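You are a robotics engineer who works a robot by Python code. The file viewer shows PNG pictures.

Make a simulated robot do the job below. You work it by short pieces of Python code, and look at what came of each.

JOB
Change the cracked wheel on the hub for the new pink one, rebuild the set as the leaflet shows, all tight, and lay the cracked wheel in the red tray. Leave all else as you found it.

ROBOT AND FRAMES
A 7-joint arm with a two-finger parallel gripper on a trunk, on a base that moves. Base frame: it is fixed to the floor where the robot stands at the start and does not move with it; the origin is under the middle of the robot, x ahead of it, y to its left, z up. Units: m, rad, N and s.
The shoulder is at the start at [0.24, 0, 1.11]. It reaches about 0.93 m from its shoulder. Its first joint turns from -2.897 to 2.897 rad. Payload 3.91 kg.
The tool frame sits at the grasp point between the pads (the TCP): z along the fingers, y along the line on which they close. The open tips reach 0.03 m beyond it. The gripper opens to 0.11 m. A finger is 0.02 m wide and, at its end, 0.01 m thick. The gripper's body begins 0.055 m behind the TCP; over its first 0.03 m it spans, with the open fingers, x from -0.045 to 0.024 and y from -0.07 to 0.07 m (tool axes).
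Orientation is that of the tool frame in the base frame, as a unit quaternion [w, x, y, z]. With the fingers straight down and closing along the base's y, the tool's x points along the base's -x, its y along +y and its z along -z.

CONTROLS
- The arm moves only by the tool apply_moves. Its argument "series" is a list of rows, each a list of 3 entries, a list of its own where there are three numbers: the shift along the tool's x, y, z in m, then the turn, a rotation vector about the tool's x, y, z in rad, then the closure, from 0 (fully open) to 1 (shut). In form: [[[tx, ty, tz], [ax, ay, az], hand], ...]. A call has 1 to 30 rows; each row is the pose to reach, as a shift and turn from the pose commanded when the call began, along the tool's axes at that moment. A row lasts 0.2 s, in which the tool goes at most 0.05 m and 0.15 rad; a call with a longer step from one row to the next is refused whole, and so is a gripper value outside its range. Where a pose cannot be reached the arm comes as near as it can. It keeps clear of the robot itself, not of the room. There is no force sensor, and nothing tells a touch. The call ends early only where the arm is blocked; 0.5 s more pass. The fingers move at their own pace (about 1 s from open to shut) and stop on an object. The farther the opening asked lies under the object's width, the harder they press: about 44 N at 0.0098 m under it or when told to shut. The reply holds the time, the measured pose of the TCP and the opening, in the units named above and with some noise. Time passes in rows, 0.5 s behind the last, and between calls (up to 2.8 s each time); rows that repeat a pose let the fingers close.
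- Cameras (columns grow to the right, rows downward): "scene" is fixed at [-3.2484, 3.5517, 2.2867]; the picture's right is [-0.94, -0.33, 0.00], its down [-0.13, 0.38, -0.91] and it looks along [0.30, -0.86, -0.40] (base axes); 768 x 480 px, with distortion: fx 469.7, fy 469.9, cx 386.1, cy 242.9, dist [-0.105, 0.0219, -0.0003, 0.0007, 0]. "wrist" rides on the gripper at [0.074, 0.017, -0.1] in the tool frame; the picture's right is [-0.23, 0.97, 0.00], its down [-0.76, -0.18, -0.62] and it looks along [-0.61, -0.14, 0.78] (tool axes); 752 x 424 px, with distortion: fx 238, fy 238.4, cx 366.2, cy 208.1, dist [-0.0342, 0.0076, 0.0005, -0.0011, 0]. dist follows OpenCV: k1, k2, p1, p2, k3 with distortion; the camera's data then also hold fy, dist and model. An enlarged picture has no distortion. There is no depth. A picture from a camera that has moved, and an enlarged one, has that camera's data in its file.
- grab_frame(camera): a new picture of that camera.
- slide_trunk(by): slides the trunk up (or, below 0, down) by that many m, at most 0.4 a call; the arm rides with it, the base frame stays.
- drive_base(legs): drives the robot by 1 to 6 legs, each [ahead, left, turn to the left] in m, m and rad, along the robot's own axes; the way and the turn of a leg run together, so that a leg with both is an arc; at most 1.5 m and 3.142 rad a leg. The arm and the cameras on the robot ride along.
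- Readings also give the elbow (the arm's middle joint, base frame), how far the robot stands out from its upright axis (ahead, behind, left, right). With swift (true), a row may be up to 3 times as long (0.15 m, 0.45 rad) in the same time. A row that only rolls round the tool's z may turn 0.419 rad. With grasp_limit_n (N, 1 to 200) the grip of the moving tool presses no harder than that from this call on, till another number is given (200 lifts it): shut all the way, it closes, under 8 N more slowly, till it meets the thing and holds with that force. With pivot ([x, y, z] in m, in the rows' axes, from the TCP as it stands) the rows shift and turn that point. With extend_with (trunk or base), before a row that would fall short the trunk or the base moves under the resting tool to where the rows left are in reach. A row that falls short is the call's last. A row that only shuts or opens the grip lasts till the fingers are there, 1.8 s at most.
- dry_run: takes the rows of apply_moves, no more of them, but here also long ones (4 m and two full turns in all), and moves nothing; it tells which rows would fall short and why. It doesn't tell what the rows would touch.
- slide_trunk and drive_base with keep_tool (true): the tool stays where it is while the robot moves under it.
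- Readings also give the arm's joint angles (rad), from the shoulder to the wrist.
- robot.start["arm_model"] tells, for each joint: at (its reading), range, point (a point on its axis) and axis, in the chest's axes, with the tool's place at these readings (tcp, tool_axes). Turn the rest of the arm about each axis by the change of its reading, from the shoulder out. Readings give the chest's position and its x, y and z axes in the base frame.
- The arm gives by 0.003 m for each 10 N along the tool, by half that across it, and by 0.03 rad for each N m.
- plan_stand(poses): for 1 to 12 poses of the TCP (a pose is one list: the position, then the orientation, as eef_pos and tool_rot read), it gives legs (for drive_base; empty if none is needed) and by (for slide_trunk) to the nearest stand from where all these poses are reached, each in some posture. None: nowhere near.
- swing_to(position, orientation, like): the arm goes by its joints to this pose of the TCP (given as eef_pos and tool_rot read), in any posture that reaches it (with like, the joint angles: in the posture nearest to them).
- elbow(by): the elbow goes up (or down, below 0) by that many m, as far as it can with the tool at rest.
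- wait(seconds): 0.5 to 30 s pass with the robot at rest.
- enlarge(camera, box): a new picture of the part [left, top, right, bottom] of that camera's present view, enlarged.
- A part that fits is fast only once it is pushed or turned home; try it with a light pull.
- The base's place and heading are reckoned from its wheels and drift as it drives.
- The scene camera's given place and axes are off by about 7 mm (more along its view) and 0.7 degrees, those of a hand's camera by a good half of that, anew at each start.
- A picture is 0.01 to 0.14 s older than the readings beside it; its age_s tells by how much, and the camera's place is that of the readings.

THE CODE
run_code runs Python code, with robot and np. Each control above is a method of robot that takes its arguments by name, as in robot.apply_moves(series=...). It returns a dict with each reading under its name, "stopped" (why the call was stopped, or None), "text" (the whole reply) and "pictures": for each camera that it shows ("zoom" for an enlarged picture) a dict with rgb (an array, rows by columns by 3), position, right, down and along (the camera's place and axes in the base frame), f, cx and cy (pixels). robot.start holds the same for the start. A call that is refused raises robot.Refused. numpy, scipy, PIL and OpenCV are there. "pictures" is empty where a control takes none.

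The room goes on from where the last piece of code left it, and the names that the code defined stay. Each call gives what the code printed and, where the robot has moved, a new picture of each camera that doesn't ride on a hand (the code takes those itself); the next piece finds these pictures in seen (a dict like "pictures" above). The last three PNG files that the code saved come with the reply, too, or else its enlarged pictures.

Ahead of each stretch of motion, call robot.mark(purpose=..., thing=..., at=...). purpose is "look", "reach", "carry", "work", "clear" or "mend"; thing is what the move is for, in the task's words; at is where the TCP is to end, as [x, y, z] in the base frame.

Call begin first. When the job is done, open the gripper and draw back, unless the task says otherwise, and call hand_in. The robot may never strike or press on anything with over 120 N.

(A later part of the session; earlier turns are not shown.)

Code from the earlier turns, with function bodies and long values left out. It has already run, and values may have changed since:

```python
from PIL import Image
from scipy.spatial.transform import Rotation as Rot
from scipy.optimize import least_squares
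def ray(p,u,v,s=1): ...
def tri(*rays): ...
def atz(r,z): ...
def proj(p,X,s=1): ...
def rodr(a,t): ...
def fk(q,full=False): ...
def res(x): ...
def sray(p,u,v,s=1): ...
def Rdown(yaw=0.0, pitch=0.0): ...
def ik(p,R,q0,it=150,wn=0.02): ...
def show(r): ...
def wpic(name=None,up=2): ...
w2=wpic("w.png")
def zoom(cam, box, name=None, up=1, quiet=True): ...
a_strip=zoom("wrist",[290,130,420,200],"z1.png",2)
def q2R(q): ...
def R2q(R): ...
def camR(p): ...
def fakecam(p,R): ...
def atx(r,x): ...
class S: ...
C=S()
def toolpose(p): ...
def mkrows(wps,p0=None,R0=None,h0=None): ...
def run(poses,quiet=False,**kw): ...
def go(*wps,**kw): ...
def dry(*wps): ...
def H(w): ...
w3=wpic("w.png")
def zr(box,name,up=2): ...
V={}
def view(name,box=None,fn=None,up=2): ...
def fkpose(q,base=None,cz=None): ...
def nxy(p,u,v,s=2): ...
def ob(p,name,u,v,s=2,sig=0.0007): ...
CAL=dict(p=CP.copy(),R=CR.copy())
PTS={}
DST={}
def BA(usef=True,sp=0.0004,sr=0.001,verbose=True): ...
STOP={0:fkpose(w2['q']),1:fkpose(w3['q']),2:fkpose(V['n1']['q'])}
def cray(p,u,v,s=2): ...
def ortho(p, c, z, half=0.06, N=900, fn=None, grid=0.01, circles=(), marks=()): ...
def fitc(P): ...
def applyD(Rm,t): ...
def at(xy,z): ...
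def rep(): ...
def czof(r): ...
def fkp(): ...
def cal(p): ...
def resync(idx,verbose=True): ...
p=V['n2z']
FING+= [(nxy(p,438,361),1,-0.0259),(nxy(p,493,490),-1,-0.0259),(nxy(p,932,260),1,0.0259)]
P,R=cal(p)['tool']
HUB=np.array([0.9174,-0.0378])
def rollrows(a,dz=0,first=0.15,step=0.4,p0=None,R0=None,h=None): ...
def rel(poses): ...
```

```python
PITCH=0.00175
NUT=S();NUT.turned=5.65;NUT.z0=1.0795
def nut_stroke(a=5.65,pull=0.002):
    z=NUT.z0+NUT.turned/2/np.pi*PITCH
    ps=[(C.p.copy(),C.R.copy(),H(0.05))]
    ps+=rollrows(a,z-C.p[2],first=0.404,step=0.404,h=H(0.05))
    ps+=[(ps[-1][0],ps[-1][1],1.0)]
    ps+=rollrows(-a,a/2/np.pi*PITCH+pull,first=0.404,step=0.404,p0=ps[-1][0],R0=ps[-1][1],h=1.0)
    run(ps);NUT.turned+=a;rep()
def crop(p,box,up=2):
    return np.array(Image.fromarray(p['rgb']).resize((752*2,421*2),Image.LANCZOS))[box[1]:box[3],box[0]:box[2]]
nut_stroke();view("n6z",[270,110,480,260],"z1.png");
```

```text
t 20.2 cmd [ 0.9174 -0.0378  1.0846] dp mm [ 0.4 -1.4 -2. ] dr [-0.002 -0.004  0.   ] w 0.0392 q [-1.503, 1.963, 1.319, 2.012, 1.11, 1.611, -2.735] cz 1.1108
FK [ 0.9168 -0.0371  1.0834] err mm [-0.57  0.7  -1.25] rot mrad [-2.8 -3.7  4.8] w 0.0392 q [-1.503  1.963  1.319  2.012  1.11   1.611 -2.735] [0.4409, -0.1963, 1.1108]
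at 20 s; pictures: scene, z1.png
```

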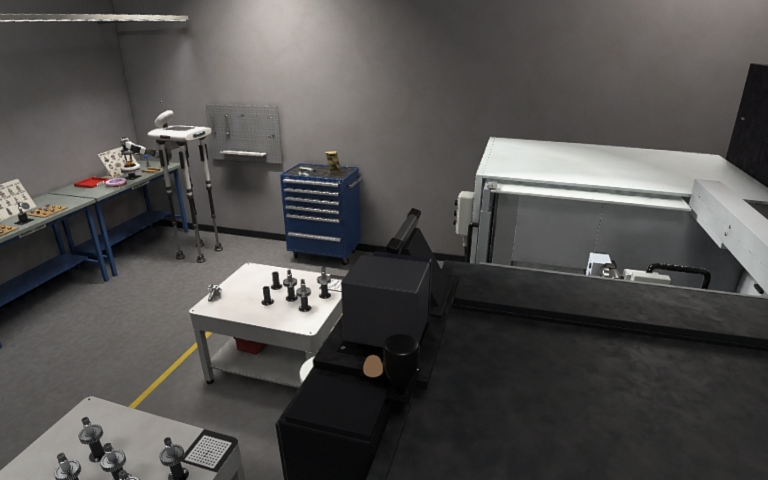

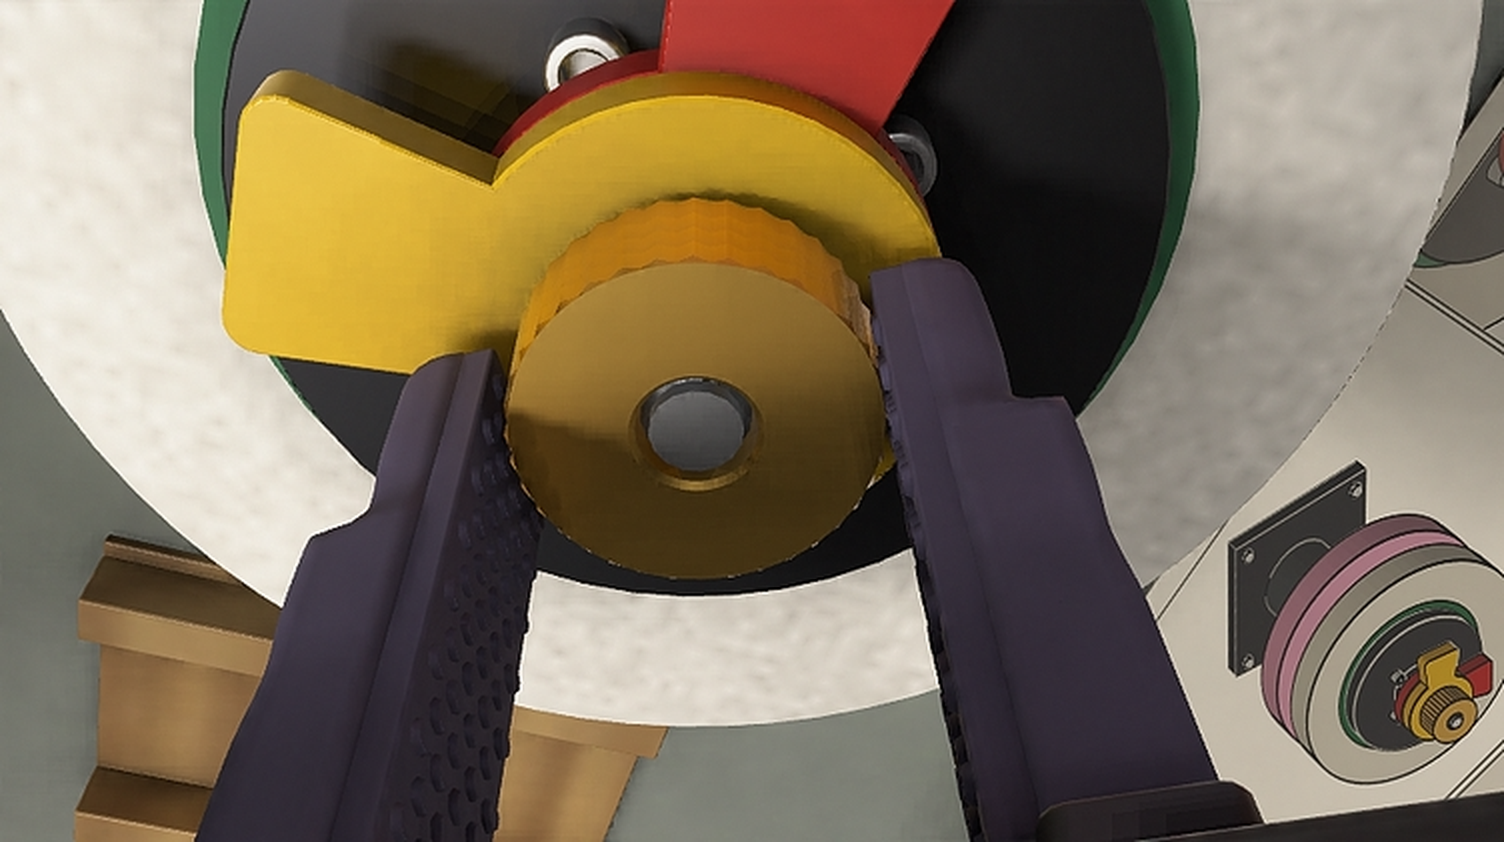

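```python
def edge_y(p,x0=685,x1=705,y0=690,y1=745):
    # white wheel -> bench edge, sub-pixel
    g=np.array(Image.fromarray(p['rgb']).resize((1504,842),Image.LANCZOS)).astype(float)[y0:y1,x0:x1].mean((1,2))
    d=-np.gradient(g);i=np.argmax(d);w=np.clip(d[max(i-3,0):i+4],0,None);return y0+(np.arange(max(i-3,0),max(i-3,0)+len(w))*w).sum()/w.sum()
e=[edge_y(V['n5z']),edge_y(V['n6z'])];print(e)
for k in range(3):
    nut_stroke();p=view("n7z",[270,110,480,260],"z1.png")
    e.append(edge_y(p,y0=int(e[-1])-30,y1=int(e[-1])+3));print("edge",e[-1]-e[-2])
    if e[-2]-e[-1]>1.45*(e[0]-e[1]):break
```

```text
[np.float64(734.6651637069922), np.float64(725.6838306063522)]
t 27.9 cmd [ 0.9174 -0.0378  1.0862] dp mm [-0.7 -2.5 -2.3] dr [-0.003 -0.001 -0.004] w 0.0392 q [-1.501, 1.974, 1.321, 2.007, 1.1, 1.609, -2.726] cz 1.1105
FK [ 0.9173 -0.038   1.0852] err mm [-0.11 -0.23 -0.97] rot mrad [-2.6 -0.8 -1.4] w 0.0392 q [-1.501  1.974  1.321  2.007  1.1    1.609 -2.726] [0.4409, -0.1962, 1.1105]
edge -6.46922883644072
t 35.6 cmd [ 0.9174 -0.0378  1.0878] dp mm [-1.8 -0.9 -2. ] dr [-0.002  0.001 -0.   ] w 0.0389 q [-1.496, 1.958, 1.306, 2.004, 1.107, 1.632, -2.735] cz 1.1089
FK [ 0.9167 -0.038   1.0862] err mm [-0.67 -0.23 -1.58] rot mrad [-2.1  1.1 -0.2] w 0.0389 q [-1.496  1.958  1.306  2.004  1.107  1.632 -2.735] [0.4399, -0.196, 1.1089]
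edge -6.9270493544942155
t 44.0 cmd [ 0.9174 -0.0378  1.0894] dp mm [-0.9  0.2  0.6] dr [-0.     0.    -0.005] w 0.0388 q [-1.501, 1.974, 1.309, 2.0, 1.096, 1.625, -2.724] cz 1.1094
FK [ 0.9166 -0.0371  1.0893] err mm [-0.85  0.71 -0.06] rot mrad [-0.1  1.3 -2.1] w 0.0388 q [-1.501  1.974  1.309  2.     1.096  1.625 -2.724] [0.4399, -0.1961, 1.1094]
edge -8.095193731555696
at 44 s; pictures: scene, z1.png
```

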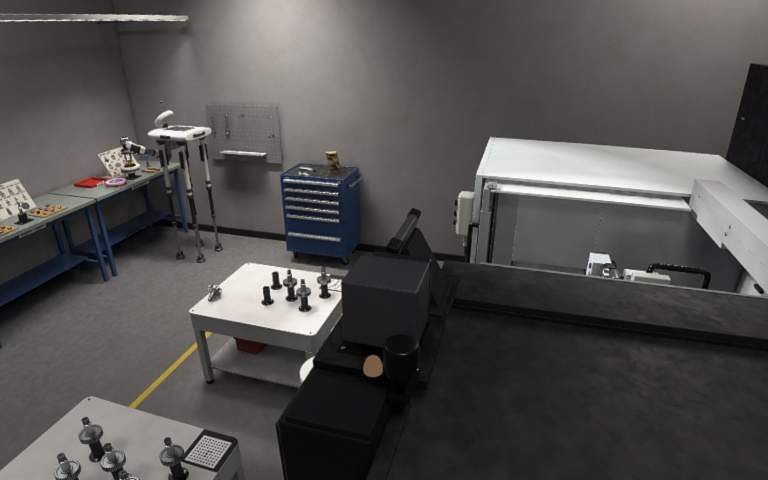

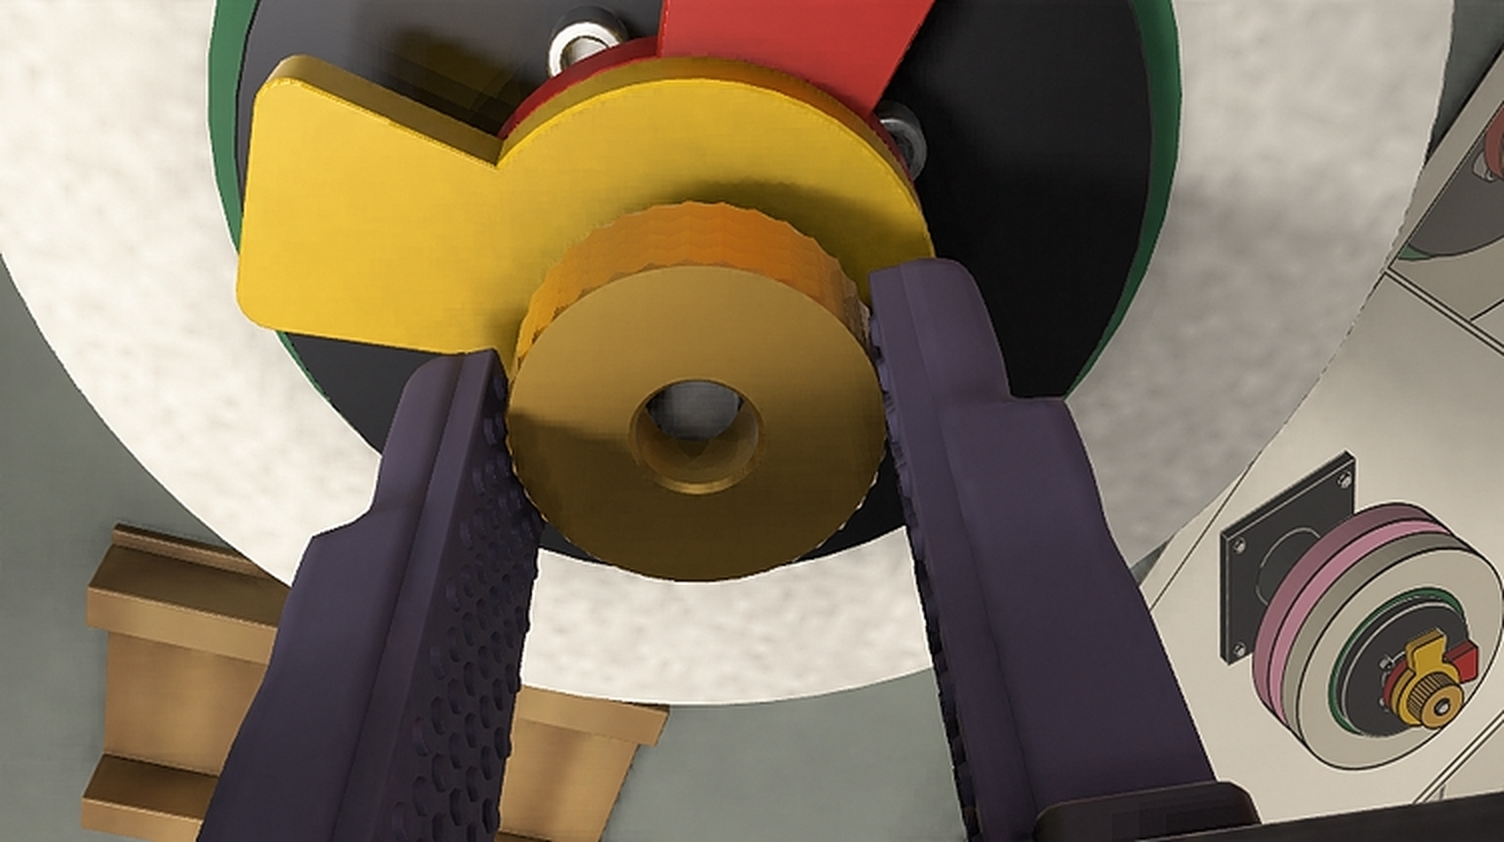

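```python
go((C.p+[0,0,0.003],None,None,0.003));rep()
p=view("n8z",[270,110,480,260],"z1.png");print(edge_y(p,y0=int(e[-1])-30,y1=int(e[-1])+3)-e[-1])
```

```text
t 44.7 cmd [ 0.9174 -0.0378  1.0924] dp mm [-0.5 -0.4 -0.5] dr [-0.     0.    -0.005] w 0.0388 q [-1.501, 1.977, 1.302, 1.997, 1.091, 1.628, -2.723] cz 1.1094
FK [ 0.9167 -0.0379  1.0927] err mm [-0.73 -0.11  0.32] rot mrad [-1.  -1.2 -3.5] w 0.0388 q [-1.501  1.977  1.302  1.997  1.091  1.628 -2.723] [0.4399, -0.1961, 1.1094]
-11.445578824376753
at 45 s; pictures: scene, z1.png
```

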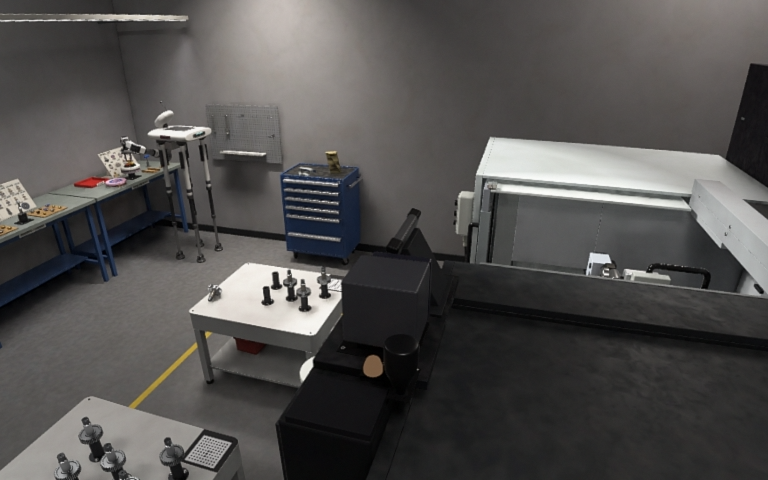

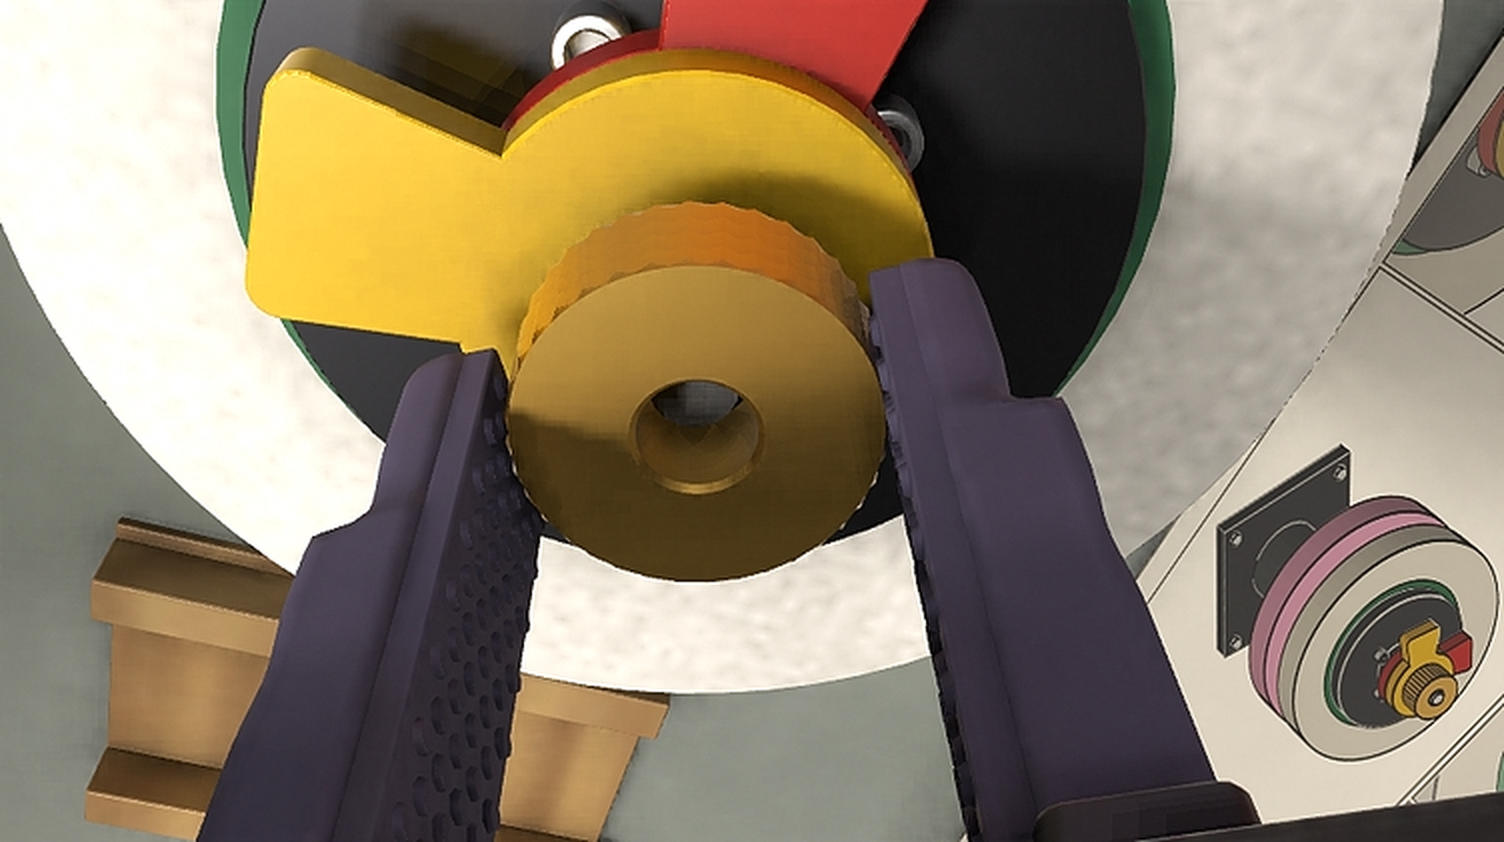

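```python
for n in ['n3z','n4z','n5z','n8z']: cal(V[n])
ob(V['n3z'],'stud',695,443,sig=0.0015);ob(V['n3z'],'y1',453,247,sig=0.0015);ob(V['n3z'],'y2',639,112,sig=0.0015)
ob(V['n4z'],'stud',695,446,sig=0.0015);ob(V['n5z'],'stud',695,436,sig=0.0015)
for n,a in dict(r1=(74,606),r2=(74,643)).items(): ob(V['n5z'],n,*a,sig=0.0015)
for n,a in dict(r1=(91,578),r2=(91,616),r3=(86,793),r4=(85,821)).items(): ob(V['n8z'],n,*a,sig=0.0015)
BA(sp=0.0005,sr=0.0012)
for n in ['stud','y1','y2','h1','h4','kt','k1','r1','r5']:print(n,PTS[n])
from scipy.ndimage import map_coordinates, gaussian_filter
def edges(p,c,r,angs,rng=4,sign=0,thr=3,axis=None,chan=None):
    """find image edge points near projected circle; returns rays (o,d), px"""
    cp=cal(p) if 'stop' in p else p
    if 'g' not in p: p['g']=gaussian_filter(p['rgb'].astype(float),(0.8,0.8,0))
    g=p['g'];n=np.array([0,0,1.]) if axis is None else axis/np.linalg.norm(axis)
    e1=np.array([1.,0,0]);e1=e1-n*(e1@n);e1/=np.linalg.norm(e1);e2=np.cross(n,e1)
    out=[]
    for a in angs:
        u=np.cos(a)*e1+np.sin(a)*e2;t=-np.sin(a)*e1+np.cos(a)*e2
        P=proj(cp,[c+r*u,c+r*u+t*1e-4,c+(r+1e-4)*u]);tt=P[1]-P[0];nn=np.array([tt[1],-tt[0]]);nn/=np.linalg.norm(nn)
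        if nn@(P[2]-P[0])<0:nn=-nn
        s=np.arange(-rng,rng+0.01,0.25);uv=P[0]+s[:,None]*nn
        if uv.min()<2 or uv[:,0].max()>g.shape[1]-3 or uv[:,1].max()>g.shape[0]-3 or (c+r*u-cp['position'])@cp['along']<0:continue
        prof=np.stack([map_coordinates(g[...,k],[uv[:,1],uv[:,0]],order=1) for k in range(3)],1)
        d=(prof[4:]-prof[:-4]);s=s[2:-2]
        m=np.linalg.norm(d,axis=1)/1.73 if sign==0 else sign*(d.mean(1) if chan is None else d@np.array(chan))
        i=np.argmax(m)
        if m[i]<thr or i in(0,len(m)-1):continue
        lo,hi=max(i-3,0),min(i+4,len(m));w=np.clip(m[lo:hi]-0.5*m[i],0,None);x=P[0]+nn*(s[lo:hi]*w).sum()/w.sum()
        out.append((ray(cp,*x),x))
    return out
def circfit(views,c,r,fix=(),rngs=(8,4,2.5),sign=0,thr=3,angs=None,verbose=True,chan=None):
    x=np.r_[c,r].astype(float);free=[i for i,k in enumerate('xyzr') if k not in fix]
    for rng in rngs:
        E=[]
        for i,p in enumerate(views):
            E+=edges(p,x[:3],x[3],np.linspace(0,2*np.pi,120,endpoint=False) if angs is None else angs,rng,sign,thr,chan=chan)
        O=np.array([e[0][0] for e in E]);D=np.array([e[0][1] for e in E])
        def res(y):
            xx=x.copy();xx[free]=y;P=O+D*((xx[2]-O[:,2])/D[:,2])[:,None]
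            return (np.linalg.norm(P[:,:2]-xx[:2],axis=1)-xx[3])*1000
        s=least_squares(res,x[free],loss='cauchy',f_scale=0.25,x_scale=0.001);x[free]=s.x
    if verbose:print("circle",x.round(5),"n",len(E),"inl",(np.abs(s.fun)<0.4).sum(),"med",np.median(np.abs(s.fun)).round(3))
    return x
vs=[V['n1'],w3,V['n4'],V['n5'],w2]
circfit(vs,at(HUB,1.014),0.1,sign=-1)
circfit(vs[:4],at(HUB,1.014),0.0625,sign=1)
```

```text
cost 17.92702091809845 cam [-0.6068  0.2963  6.0277  1.3051 -0.0114 -7.4238 -0.6866 -0.9311] sd [0.4451 0.3155 0.9805 1.7916 2.3506 1.5746 0.2126 1.0901]
worst [(2, 'stud', np.float64(1.4)), (2, 'y2', np.float64(1.2)), (4, 'y2', np.float64(1.0)), (1, 'stud', np.float64(1.0)), (4, 'stud', np.float64(0.8))]
0 [-0.1237  0.4472  0.1356  1.062  -0.062   0.4683]
1 [ 0.0884 -0.3041  0.0906  0.5242  0.7523 -1.5476]
2 [-0.2799  0.101   0.1217 -1.8619 -0.2117  0.494 ]
3 [ 0.0712  0.0064  0.1071  0.0102  0.0045 -0.0201]
4 [-0.1118  0.131   0.2451 -0.0261  0.0676  0.0622]
5 [ 0.2168 -0.543  -0.3689 -0.0465 -0.0203 -0.0005]
6 [-0.3136  0.1715 -0.2478  0.2937 -0.0738 -0.0294]
11 [ 0.4786 -0.0459 -0.1039  0.1944 -0.5396  0.7193]
stud [ 0.9168 -0.0376  1.063 ]
y1 [ 0.8916 -0.0513  1.0468]
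y2 [ 0.8901 -0.0268  1.0472]
h1 [ 0.9094 -0.5729  0.8915]
h4 [ 0.9027 -0.4648  0.8918]
kt [ 1.1026 -0.4569  0.9328]
k1 [ 1.0776 -0.434   0.8815]
r1 [ 0.8148 -0.2495  0.9024]
r5 [ 0.9892 -0.3327  0.9015]
circle [ 0.9167 -0.0376  1.0093  0.0997] n 362 inl 245 med 0.26
circle [ 0.9168 -0.0376  1.01    0.0657] n 369 inl 278 med 0.192
at 45 s; pictures: none, as the robot has not moved
```

```python
C.yaw=-0.35+5.65
def yawof(R): return np.arctan2(-R[0,1],R[1,1])
def flow(wps,win=5,sub=2):
    """smoothed path; wps (pos,R|('yaw',delta)|None,hand,v[,w])"""
    p0,R0,h0=C.p,C.R,C.h;fine=[]
    for w in wps:
        p,R,h,v=w[:4];wm=w[4] if len(w)>4 else 0.145
        p=p0 if p is None else np.array(p,float);h=h0 if h is None else h
        if R is None: f=lambda t,R0=R0:R0;ang=0
        else:
            Rt,hint=(R if isinstance(R,tuple) else (R,None))
            rv=Rot.from_matrix(Rt@R0.T).as_rotvec()
            if hint is not None:
                a=np.arctan2((Rt@R0.T)[1,0]-(Rt@R0.T)[0,1],(Rt@R0.T)[0,0]+(Rt@R0.T)[1,1]);a+=2*np.pi*np.round((hint-a)/2/np.pi)
                rest=Rot.from_matrix(Rt@(Rot.from_rotvec([0,0,a]).as_matrix()@R0).T).as_rotvec()
                f=lambda t,R0=R0,a=a,rest=rest:Rot.from_rotvec(rest*t).as_matrix()@Rot.from_rotvec([0,0,a*t]).as_matrix()@R0;ang=np.hypot(a,np.linalg.norm(rest))
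            else:
                f=lambda t,R0=R0,rv=rv:Rot.from_rotvec(rv*t).as_matrix()@R0;ang=np.linalg.norm(rv)
        n=max(1,int(np.ceil(sub*max(np.linalg.norm(p-p0)/v,ang/wm)-1e-9)))
        for i in range(1,n+1): t=i/n;fine.append((p0+(p-p0)*t,f(t),h0+(h-h0)*t))
        p0,R0,h0=fine[-1]
    F=[(C.p,C.R,C.h)]*(win-1)+fine+[fine[-1]]*(win-1)
    sm=[(np.mean([x[0] for x in F[i:i+win]],0),Rot.from_matrix(np.array([x[1] for x in F[i:i+win]])).mean().as_matrix(),float(np.mean([x[2] for x in F[i:i+win]]))) for i in range(len(F)-win+1)]
    out=sm[::-1][::sub][::-1];out[-1]=fine[-1]
    return out
def fly(*wps,**kw):
    ps=flow(wps);print("rows",len(ps));return run(ps,**kw)
def dryp(ps):
    if len(ps)>30: ps=[ps[int(round(i))] for i in np.linspace(0,len(ps)-1,30)]
    print(robot.dry_run(series=rel(ps))['text'])
HUB=np.array([0.9168,-0.0376])
P_NUT=np.array([0.835,-0.44]);YW=np.pi+0.06
wps=[(C.p+[0,0,0.022],None,None,0.012),((0.87,-0.30,1.10),(Rdown(YW+0.6),-1.5),None,0.045),(at(P_NUT,0.96),(Rdown(YW),-0.6),None,0.045),(at(P_NUT,0.917),None,None,0.02)]
dryp(flow(wps))
robot.mark(purpose="carry",thing="brass nut",at=[0.835,-0.44,0.91])
fly(*wps);rep()
view("p1",None,"w.png");view("p1z",[270,110,480,260],"z1.png");
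```

```text
every row is in reach
rows 22
t 49.5 cmd [ 0.835 -0.44   0.917] dp mm [-3.2 -0.4 -0.6] dr [ 0.002  0.    -0.006] w 0.0388 q [-0.415, 1.726, 1.618, 2.224, 1.477, 1.442, -1.855] cz 1.112
FK [ 0.8335 -0.4399  0.9172] err mm [-1.45  0.13  0.21] rot mrad [ 2.2 -2.1 -6.3] w 0.0388 q [-0.415  1.726  1.618  2.224  1.477  1.442 -1.855] [0.4396, -0.1947, 1.112]
at 49 s; pictures: scene, w.png, z1.png
```

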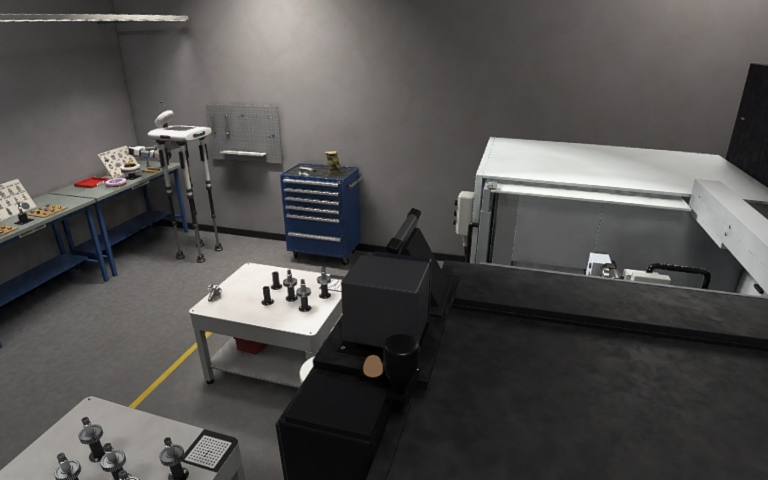

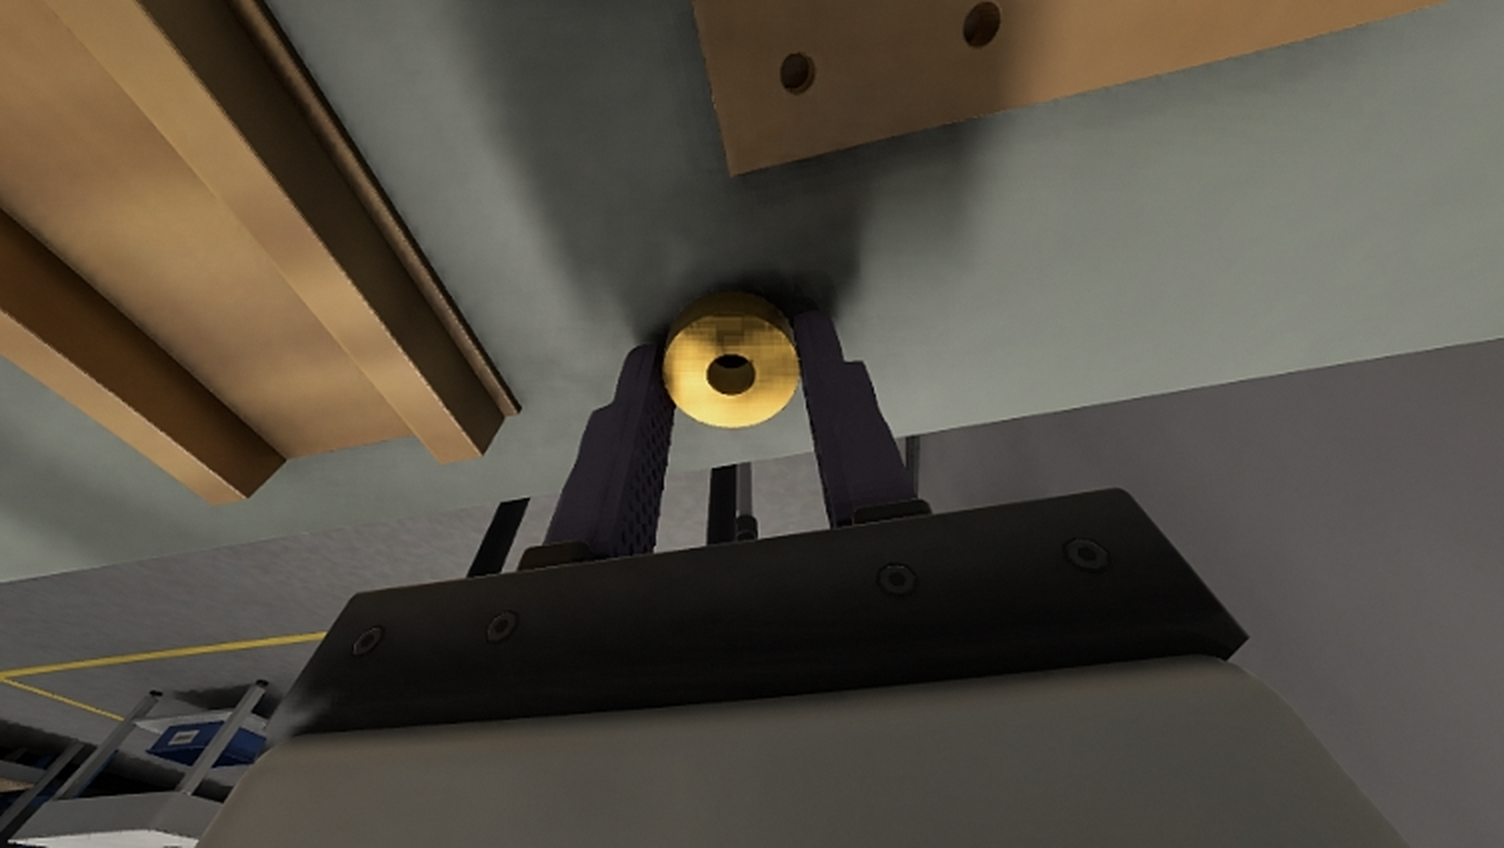

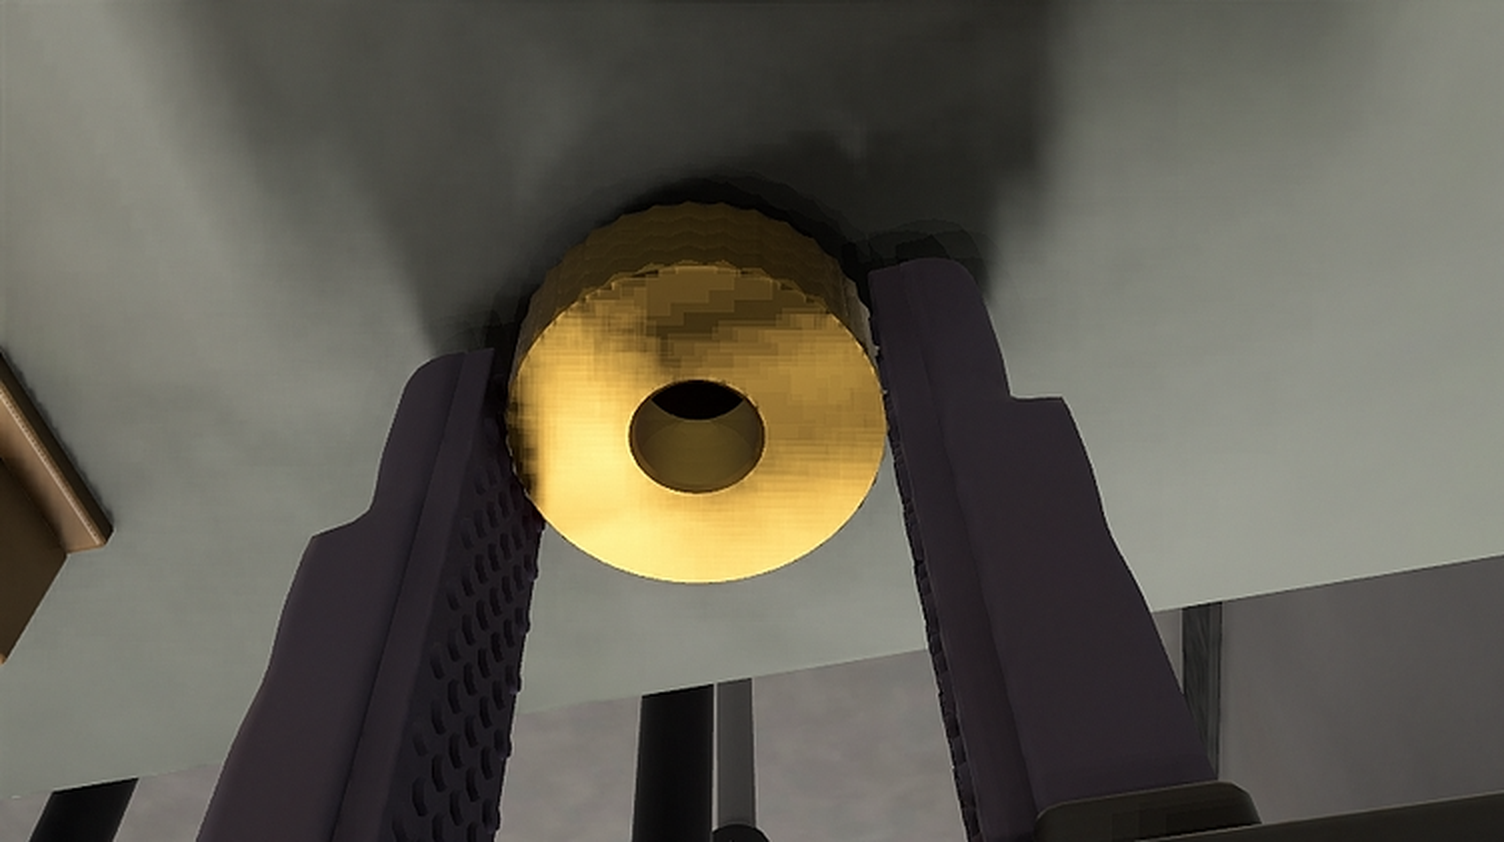

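```python
p=V['p1'];cal(p)
for n,a in dict(h4=(797,73),h3=(981,24),s2=(731,177),r4=(481,457),r3=(441,464),r2=(248,499),r1=(213,506)).items():
    print(n,proj(cal(p),PTS[n],2).round(1),a);ob(p,n,*a,sig=0.002)
BA(sp=0.0005,sr=0.0012)
for n in ['stud','y1','y2','h1','h4','kt','k1','r1','r5','s2']:print(n,PTS[n])
print(tri(cray(a_strip,1138,206),cray(V['n1s'],800,228)))
```

```text
h4 [[793.9  62.7]] (797, 73)
h3 [[976.7  13.3]] (981, 24)
s2 [[728.1 165.7]] (731, 177)
r4 [[480.5 451. ]] (481, 457)
r3 [[438.9 459.3]] (441, 464)
r2 [[245.9 495.2]] (248, 499)
r1 [[212.1 502.3]] (213, 506)
cost 21.908453816332283 cam [-0.3614  0.5707  5.7566  2.984   0.0623 -6.7943 -0.6321 -0.8879] sd [0.4334 0.2737 0.9644 1.388  2.005  1.3103 0.2144 1.0787]
worst [(2, 'stud', np.float64(1.3)), (2, 'y2', np.float64(1.2)), (1, 'stud', np.float64(1.1)), (4, 'y2', np.float64(0.9)), (2, 's2', np.float64(0.8))]
0 [-0.4055  0.634   0.3507  1.6392  0.0445  0.2668]
1 [ 0.0268 -0.2155  0.1849  0.3506  0.5961 -1.0595]
2 [-0.2156  0.0775  0.109  -2.096   0.2237 -0.3096]
3 [ 0.0475 -0.0745  0.1095  0.0002  0.0068 -0.0163]
4 [-0.1405  0.0509  0.2464 -0.0357  0.0712  0.066 ]
5 [ 0.1582 -0.6416 -0.3825 -0.053  -0.0148 -0.0008]
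6 [-0.3493  0.1171 -0.1693  0.0557  0.0003  0.0196]
11 [ 0.4473 -0.1374  0.0109 -0.0955 -0.4425  0.7124]
12 [ 0.4583  0.1842 -0.5121 -0.0805 -0.008   0.5763]
stud [ 0.9167 -0.0377  1.0629]
y1 [ 0.8915 -0.0514  1.0467]
y2 [ 0.89   -0.0269  1.0471]
h1 [ 0.9081 -0.5727  0.8931]
h4 [ 0.9017 -0.4649  0.8931]
kt [ 1.1014 -0.4572  0.9338]
k1 [ 1.0765 -0.4343  0.8826]
r1 [ 0.8143 -0.2496  0.9031]
r5 [ 0.9884 -0.3331  0.9023]
s2 [ 0.8848 -0.4482  0.8934]
(array([ 0.885 , -0.448 ,  0.8797]), [4.062997155838527e-05, 4.062997155810672e-05])
at 49 s; pictures: none, as the robot has not moved
```

```python
ZT=0.8795
go((at(P_NUT,0.9112),None,None,0.004));rep();NUT.pick=(C.p.copy(),C.R.copy(),fkp())
robot.mark(purpose="clear",thing="brass nut",at=[0.835,-0.44,0.96])
go((None,None,H(0.056),0.01))
view("p2z",[270,110,480,260])
robot.mark(purpose="reach",thing="yellow weight",at=[0.9168,-0.0376,1.10])
fly(((0.835,-0.44,0.96),None,None,0.03),((0.86,-0.28,1.105),None,H(0.074),0.045),(at(HUB,1.115),None,None,0.045));rep()
view("y1",None,"w.png");view("y1z",[270,80,470,230],"z1.png");
```

```text
t 50.2 cmd [ 0.835  -0.44    0.9112] dp mm [-2.3 -0.6  1.5] dr [ 0.    -0.004 -0.006] w 0.0388 q [-0.414, 1.721, 1.627, 2.222, 1.487, 1.436, -1.855] cz 1.1121
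FK [ 0.8345 -0.4404  0.9135] err mm [-0.51 -0.36  2.29] rot mrad [ 0.  -2.4 -5.2] w 0.0388 q [-0.414  1.721  1.627  2.222  1.487  1.436 -1.855] [0.4394, -0.1946, 1.1121]
t 51.0 cmd [ 0.835  -0.44    0.9112] dp mm [-1.4 -0.5  1.4] dr [ 0.002 -0.002 -0.006] w 0.0559 q [-0.414, 1.721, 1.63, 2.222, 1.489, 1.435, -1.855] cz 1.112
rows 15
t 54.5 cmd [ 0.9168 -0.0376  1.115 ] dp mm [-0.5 -3.3  0.2] dr [ 0.    -0.006 -0.006] w 0.0734 q [-1.45, 1.871, 1.19, 1.965, 1.141, 1.782, -0.677] cz 1.1098
FK [ 0.9172 -0.0389  1.1154] err mm [ 0.39 -1.29  0.38] rot mrad [-0.6 -5.3 -5.3] w 0.0734 q [-1.45   1.871  1.19   1.965  1.141  1.782 -0.677] [0.4398, -0.1955, 1.1098]
at 55 s; pictures: scene, w.png, z1.png
```

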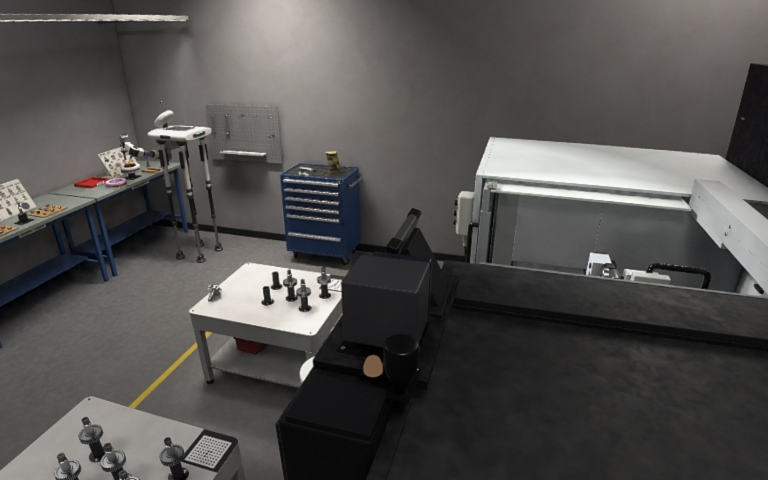

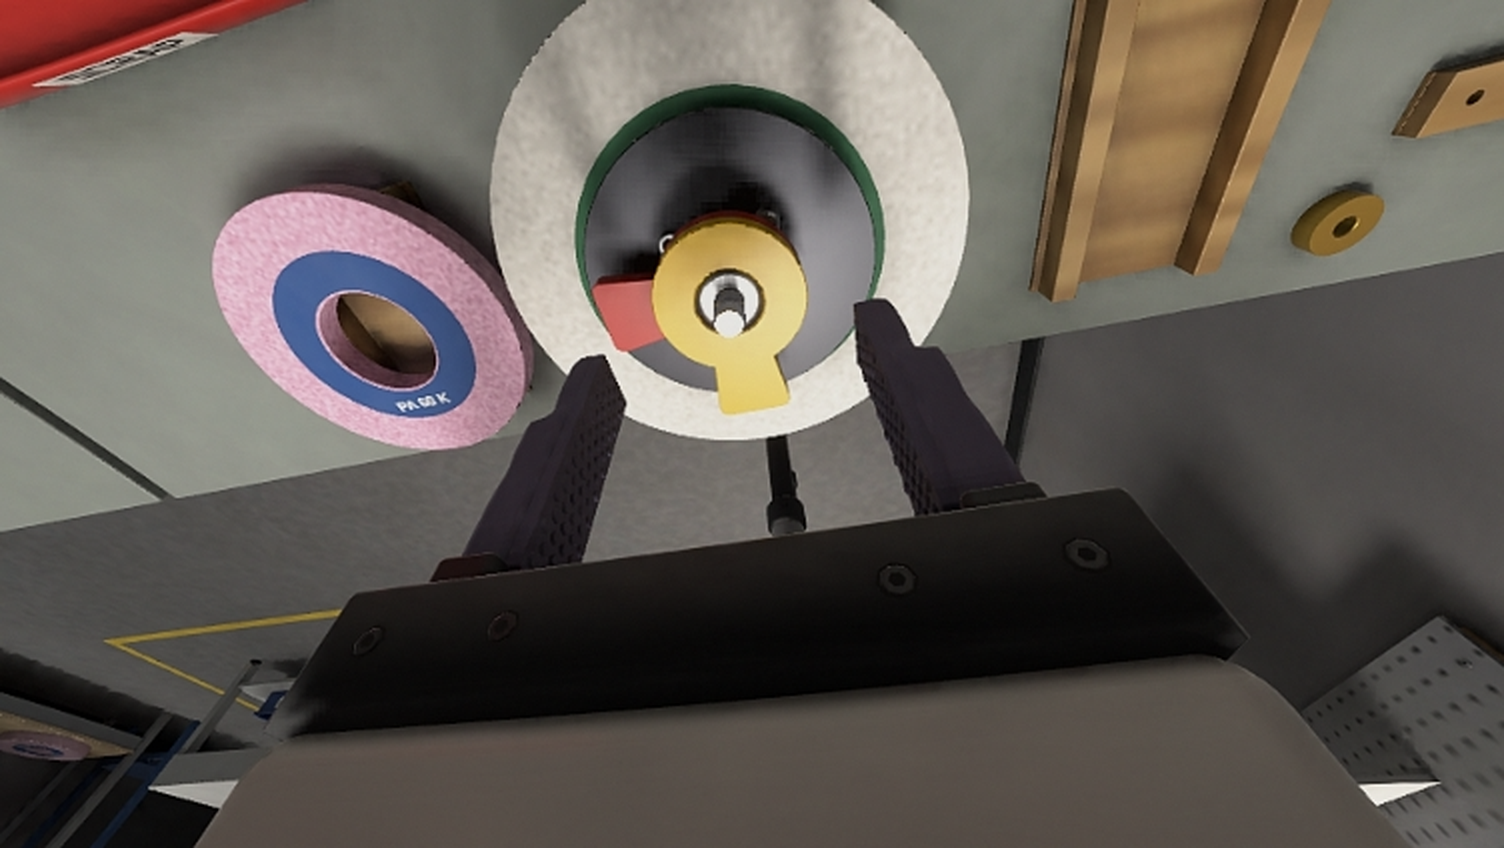

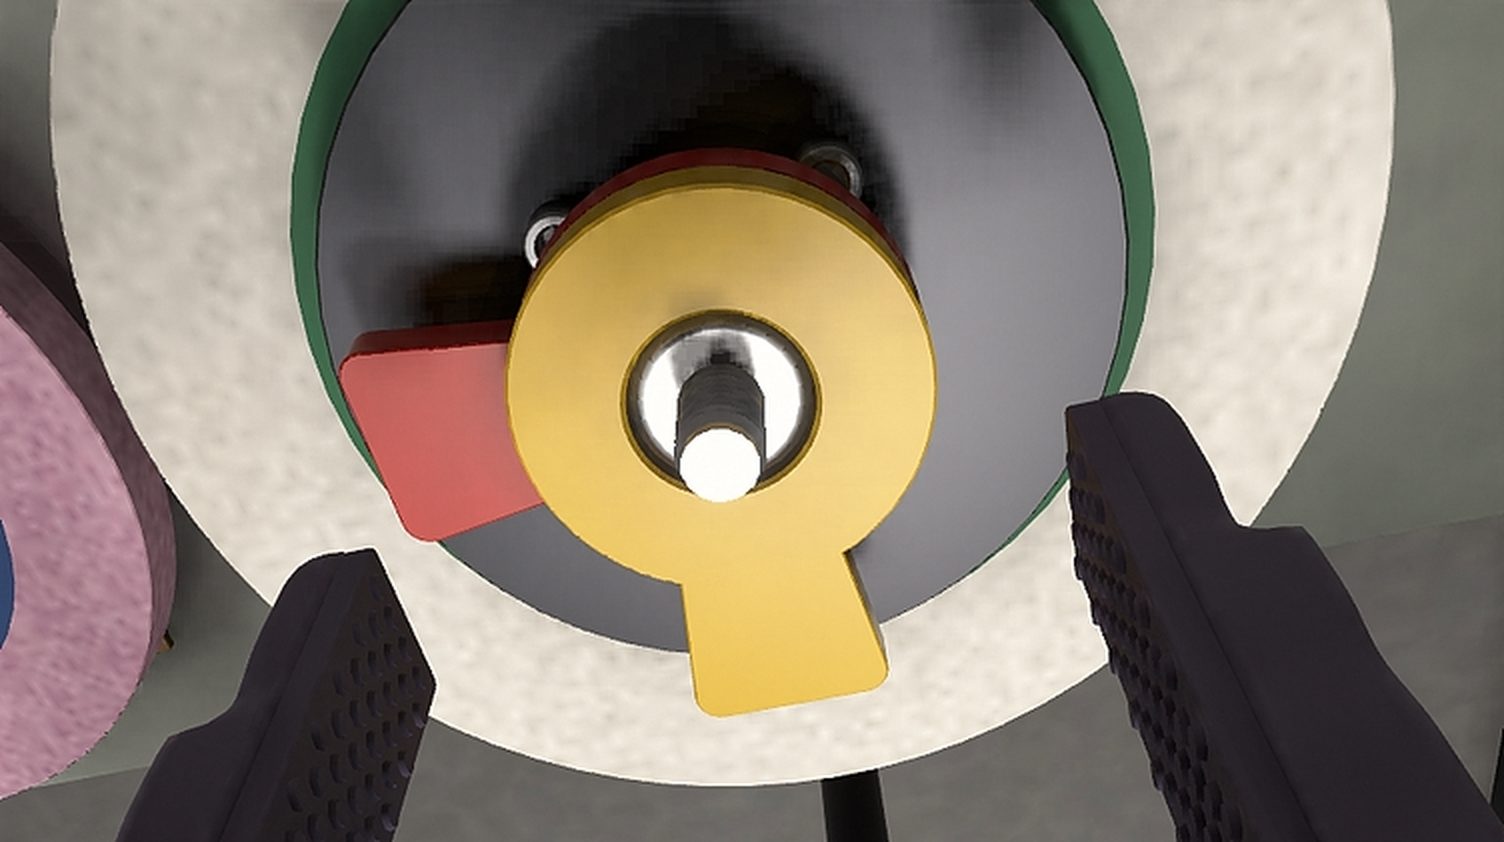

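```python
def mkcam(p,P,R):
    Rc=R@CAL['R'];c={k:v for k,v in p.items() if k!='stop'};c.update(position=P+R@CAL['p'],right=Rc[:,0],down=Rc[:,1],along=Rc[:,2]);return c
Rz=Rot.from_euler('z',-0.002).as_matrix()
res={k:[] for k in 'ABCD'}
for n in ['n1z','n2z','n3z','n4z','n5z','n6z','n7z','n8z','y1z']:
    p=V[n];pp,RR=fk(p['q']);ch=np.array(p['r']['chest position'])
    c=mkcam(p,Rz@pp+[0.44,-0.195,1.1105],Rz@RR)
    x=circfit([c],at(HUB,1.01),0.0657,fix='r',sign=1,rngs=(14,6,3),verbose=False)[:3]
    c2=mkcam(p,*toolpose(p));x2=circfit([c2],at(HUB,1.01),0.0657,fix='r',sign=1,rngs=(14,6,3),verbose=False)[:3]
    d=ch-[0.44,-0.195,1.1105]
    res['C'].append(x);res['B'].append(x+d);res['A'].append(x+d*[0,0,1]);res['D'].append(x2)
    print(n,((x-at(HUB,1.01))*1000).round(2),"chest d",(d*1000).round(1),p['r']['chest axes'][2],p['r']['trunk travel left (down, up)'],p['r']['robot x, y, heading'])
for k in res:print(k,np.mean(res[k],0),np.std(res[k],0)*1000)
```

```text
n1z [-0.07 -0.1  -0.16] chest d [0.2 0.1 0.4] [-0.0001, -0.0001, 1.0] [-0.625, 0.057] [0.3007, -0.1955, 0.003]
n2z [ 0.94 -1.26  2.38] chest d [-0.6  0.7 -2.1] [0.0, 0.0, 1.0] [-0.625, 0.057] [0.3007, -0.1955, 0.003]
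n3z [ 0.01 -0.5   2.45] chest d [-0.3  0.8 -2.1] [0.0002, 0.0, 1.0] [-0.625, 0.057] [0.3008, -0.1955, 0.003]
n4z [-0.22  0.39  0.92] chest d [-1.2 -0.7  0. ] [-0.0002, 0.0003, 1.0] [-0.625, 0.057] [0.3007, -0.1955, 0.003]
n5z [-0.12 -0.1   1.94] chest d [-0.5 -1.5 -0.4] [0.0, -0.0003, 1.0] [-0.625, 0.057] [0.3007, -0.1955, 0.003]
n6z [-0.06 -0.91  0.92] chest d [ 0.9 -1.3  0.3] [0.0001, -0.0002, 1.0] [-0.625, 0.057] [0.3007, -0.1955, 0.003]
n7z [-0.9  -1.08  1.58] chest d [-0.1 -1.1 -1.1] [0.0001, 0.0, 1.0] [-0.625, 0.057] [0.3007, -0.1955, 0.003]
n8z [-0.75 -1.01  1.42] chest d [-0.1 -1.1 -1.1] [0.0001, 0.0, 1.0] [-0.625, 0.057] [0.3007, -0.1955, 0.003]
y1z [-0.63 -0.12  0.61] chest d [-0.2 -0.5 -0.7] [-0.0001, -0.0001, 1.0] [-0.625, 0.057] [0.3007, -0.1955, 0.003]
A [ 0.9166 -0.0381  1.0106] [0.5109 0.5372 0.4959]
B [ 0.9164 -0.0386  1.0106] [0.684  0.9399 0.4959]
C [ 0.9166 -0.0381  1.0113] [0.5109 0.5372 0.8068]
D [ 0.9166 -0.0387  1.0116] [1.1415 1.0348 0.6131]
at 55 s; pictures: none, as the robot has not moved
```

```python
def zat(r,xy):
    o,d=r;t=((np.array(xy)[:2]-o[:2])@d[:2])/(d[:2]@d[:2]);return o+t*d
p=V['n2z']
a=atz(cray(p,633,97),1.047);print(a,zat(cray(p,636,68),a))
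a=atz(cray(V['n5z'],489,191),1.047);print(a,zat(cray(V['n5z'],495,163),a))
p=V['y1z'];cal(p)
ob(p,'stud',720,465,sig=0.0015)
ya,yb=atz(cray(p,682,584),1.047),atz(cray(p,844,553),1.047);print(ya,yb,PTS['y1'],PTS['y2'])
print(np.degrees(np.arctan2(*((ya+yb)/2-at(HUB,0))[[1,0]])),np.degrees(np.arctan2(*((PTS['y1']+PTS['y2'])/2-at(HUB,0))[[1,0]])))
circfit([p],at(HUB,1.047),0.0285,fix='z');circfit([p],at(HUB,1.047),0.013,fix='z');
print("bench yaw",np.degrees(np.arctan2(*(PTS['r5']-PTS['r3'])[[1,0]])),np.degrees(np.arctan2(*(PTS['h4']-PTS['h1'])[[1,0]]))-90)
circfit([V['y1'],V['n1']],np.array([0.89,0.2,0.922]),0.1,rngs=(12,6,3))
i1=ortho(V['n1z'],HUB,1.0395,0.06,700);i2=ortho(V['y1z'],HUB,1.0395,0.06,700);Image.fromarray(np.hstack([i1,i2])).save("z1.png")
```

```text
[ 0.89   -0.0269  1.047 ] [ 0.89   -0.027   1.0387]
[ 0.8901 -0.0269  1.047 ] [ 0.8899 -0.0269  1.04  ]
[ 0.8904 -0.0275  1.047 ] [ 0.8917 -0.0514  1.047 ] [ 0.8915 -0.0514  1.0467] [ 0.89   -0.0269  1.0471]
-175.92714914231018 -176.53211184840782
circle [ 0.9166 -0.0378  1.047   0.0282] n 100 inl 99 med 0.033
circle [ 0.9167 -0.0378  1.047   0.0134] n 114 inl 109 med 0.036
bench yaw 3.4316538400401986 3.441065870957246
circle [0.8853 0.2154 0.9032 0.1001] n 96 inl 23 med 1.418
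at 55 s; pictures: z1.png
```

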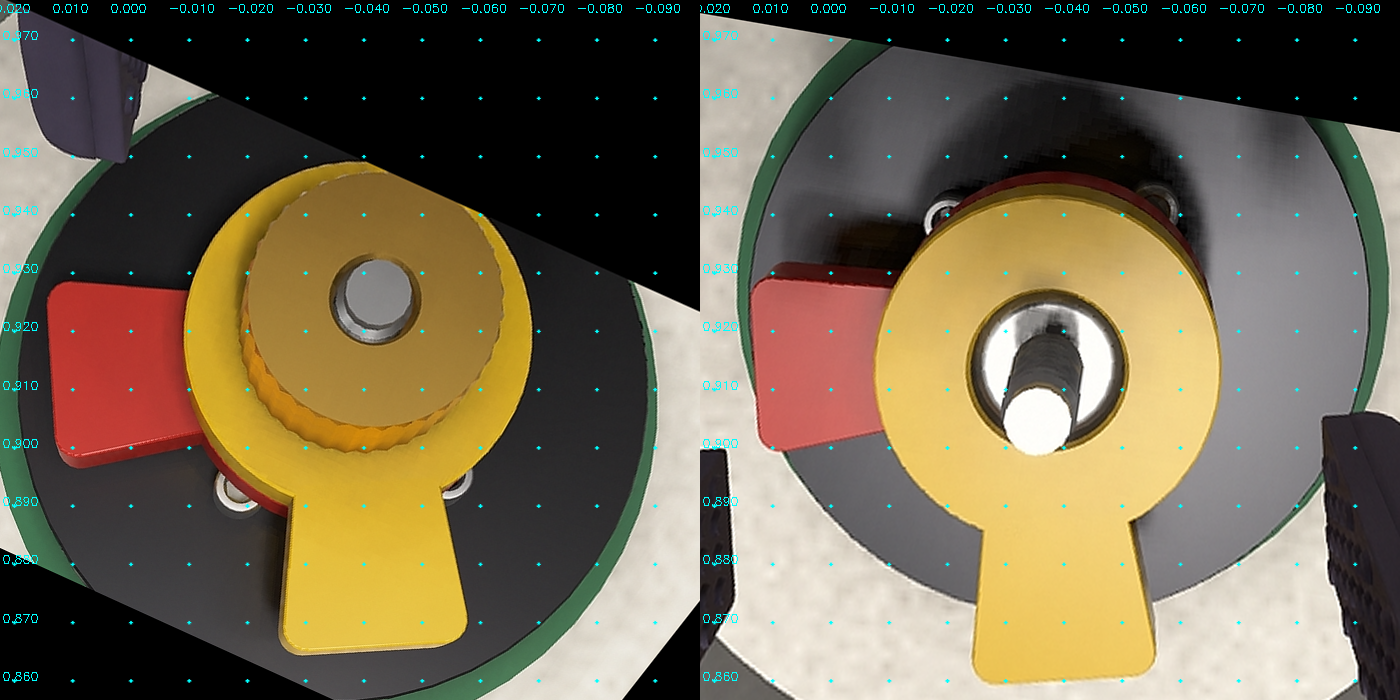

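```python
HUB=np.array([0.9167,-0.0377])
robot.mark(purpose="reach",thing="yellow weight",at=[0.9167,-0.0377,1.071])
fly((at(HUB,1.080),None,H(0.066),0.02),(at(HUB,1.0708),None,None,0.008));rep()
go((None,None,1.0,0.01));rep()
view("y2z",[260,110,470,260],"z1.png");
```

```text
rows 6
t 56.0 cmd [ 0.9167 -0.0377  1.0708] dp mm [-1.  -1.7 -0.3] dr [ 0.002 -0.006 -0.006] w 0.0667 q [-1.464, 1.819, 1.265, 2.032, 1.215, 1.721, -0.691] cz 1.1098
FK [ 0.9166 -0.0374  1.0706] err mm [-0.06  0.31 -0.17] rot mrad [ 3.4 -5.4 -4.5] w 0.0667 q [-1.464  1.819  1.265  2.032  1.215  1.721 -0.691] [0.4399, -0.1954, 1.1098]
t 57.3 cmd [ 0.9167 -0.0377  1.0708] dp mm [-1.  -1.7 -0.3] dr [ 0.    -0.006 -0.006] w 0.0567 q [-1.464, 1.817, 1.264, 2.032, 1.215, 1.721, -0.691] cz 1.1098
FK [ 0.9167 -0.0376  1.0706] err mm [ 0.01  0.14 -0.22] rot mrad [ 1.3 -6.1 -4.7] w 0.0567 q [-1.464  1.817  1.264  2.032  1.215  1.721 -0.691] [0.4399, -0.1954, 1.1098]
at 57 s; pictures: scene, z1.png
```

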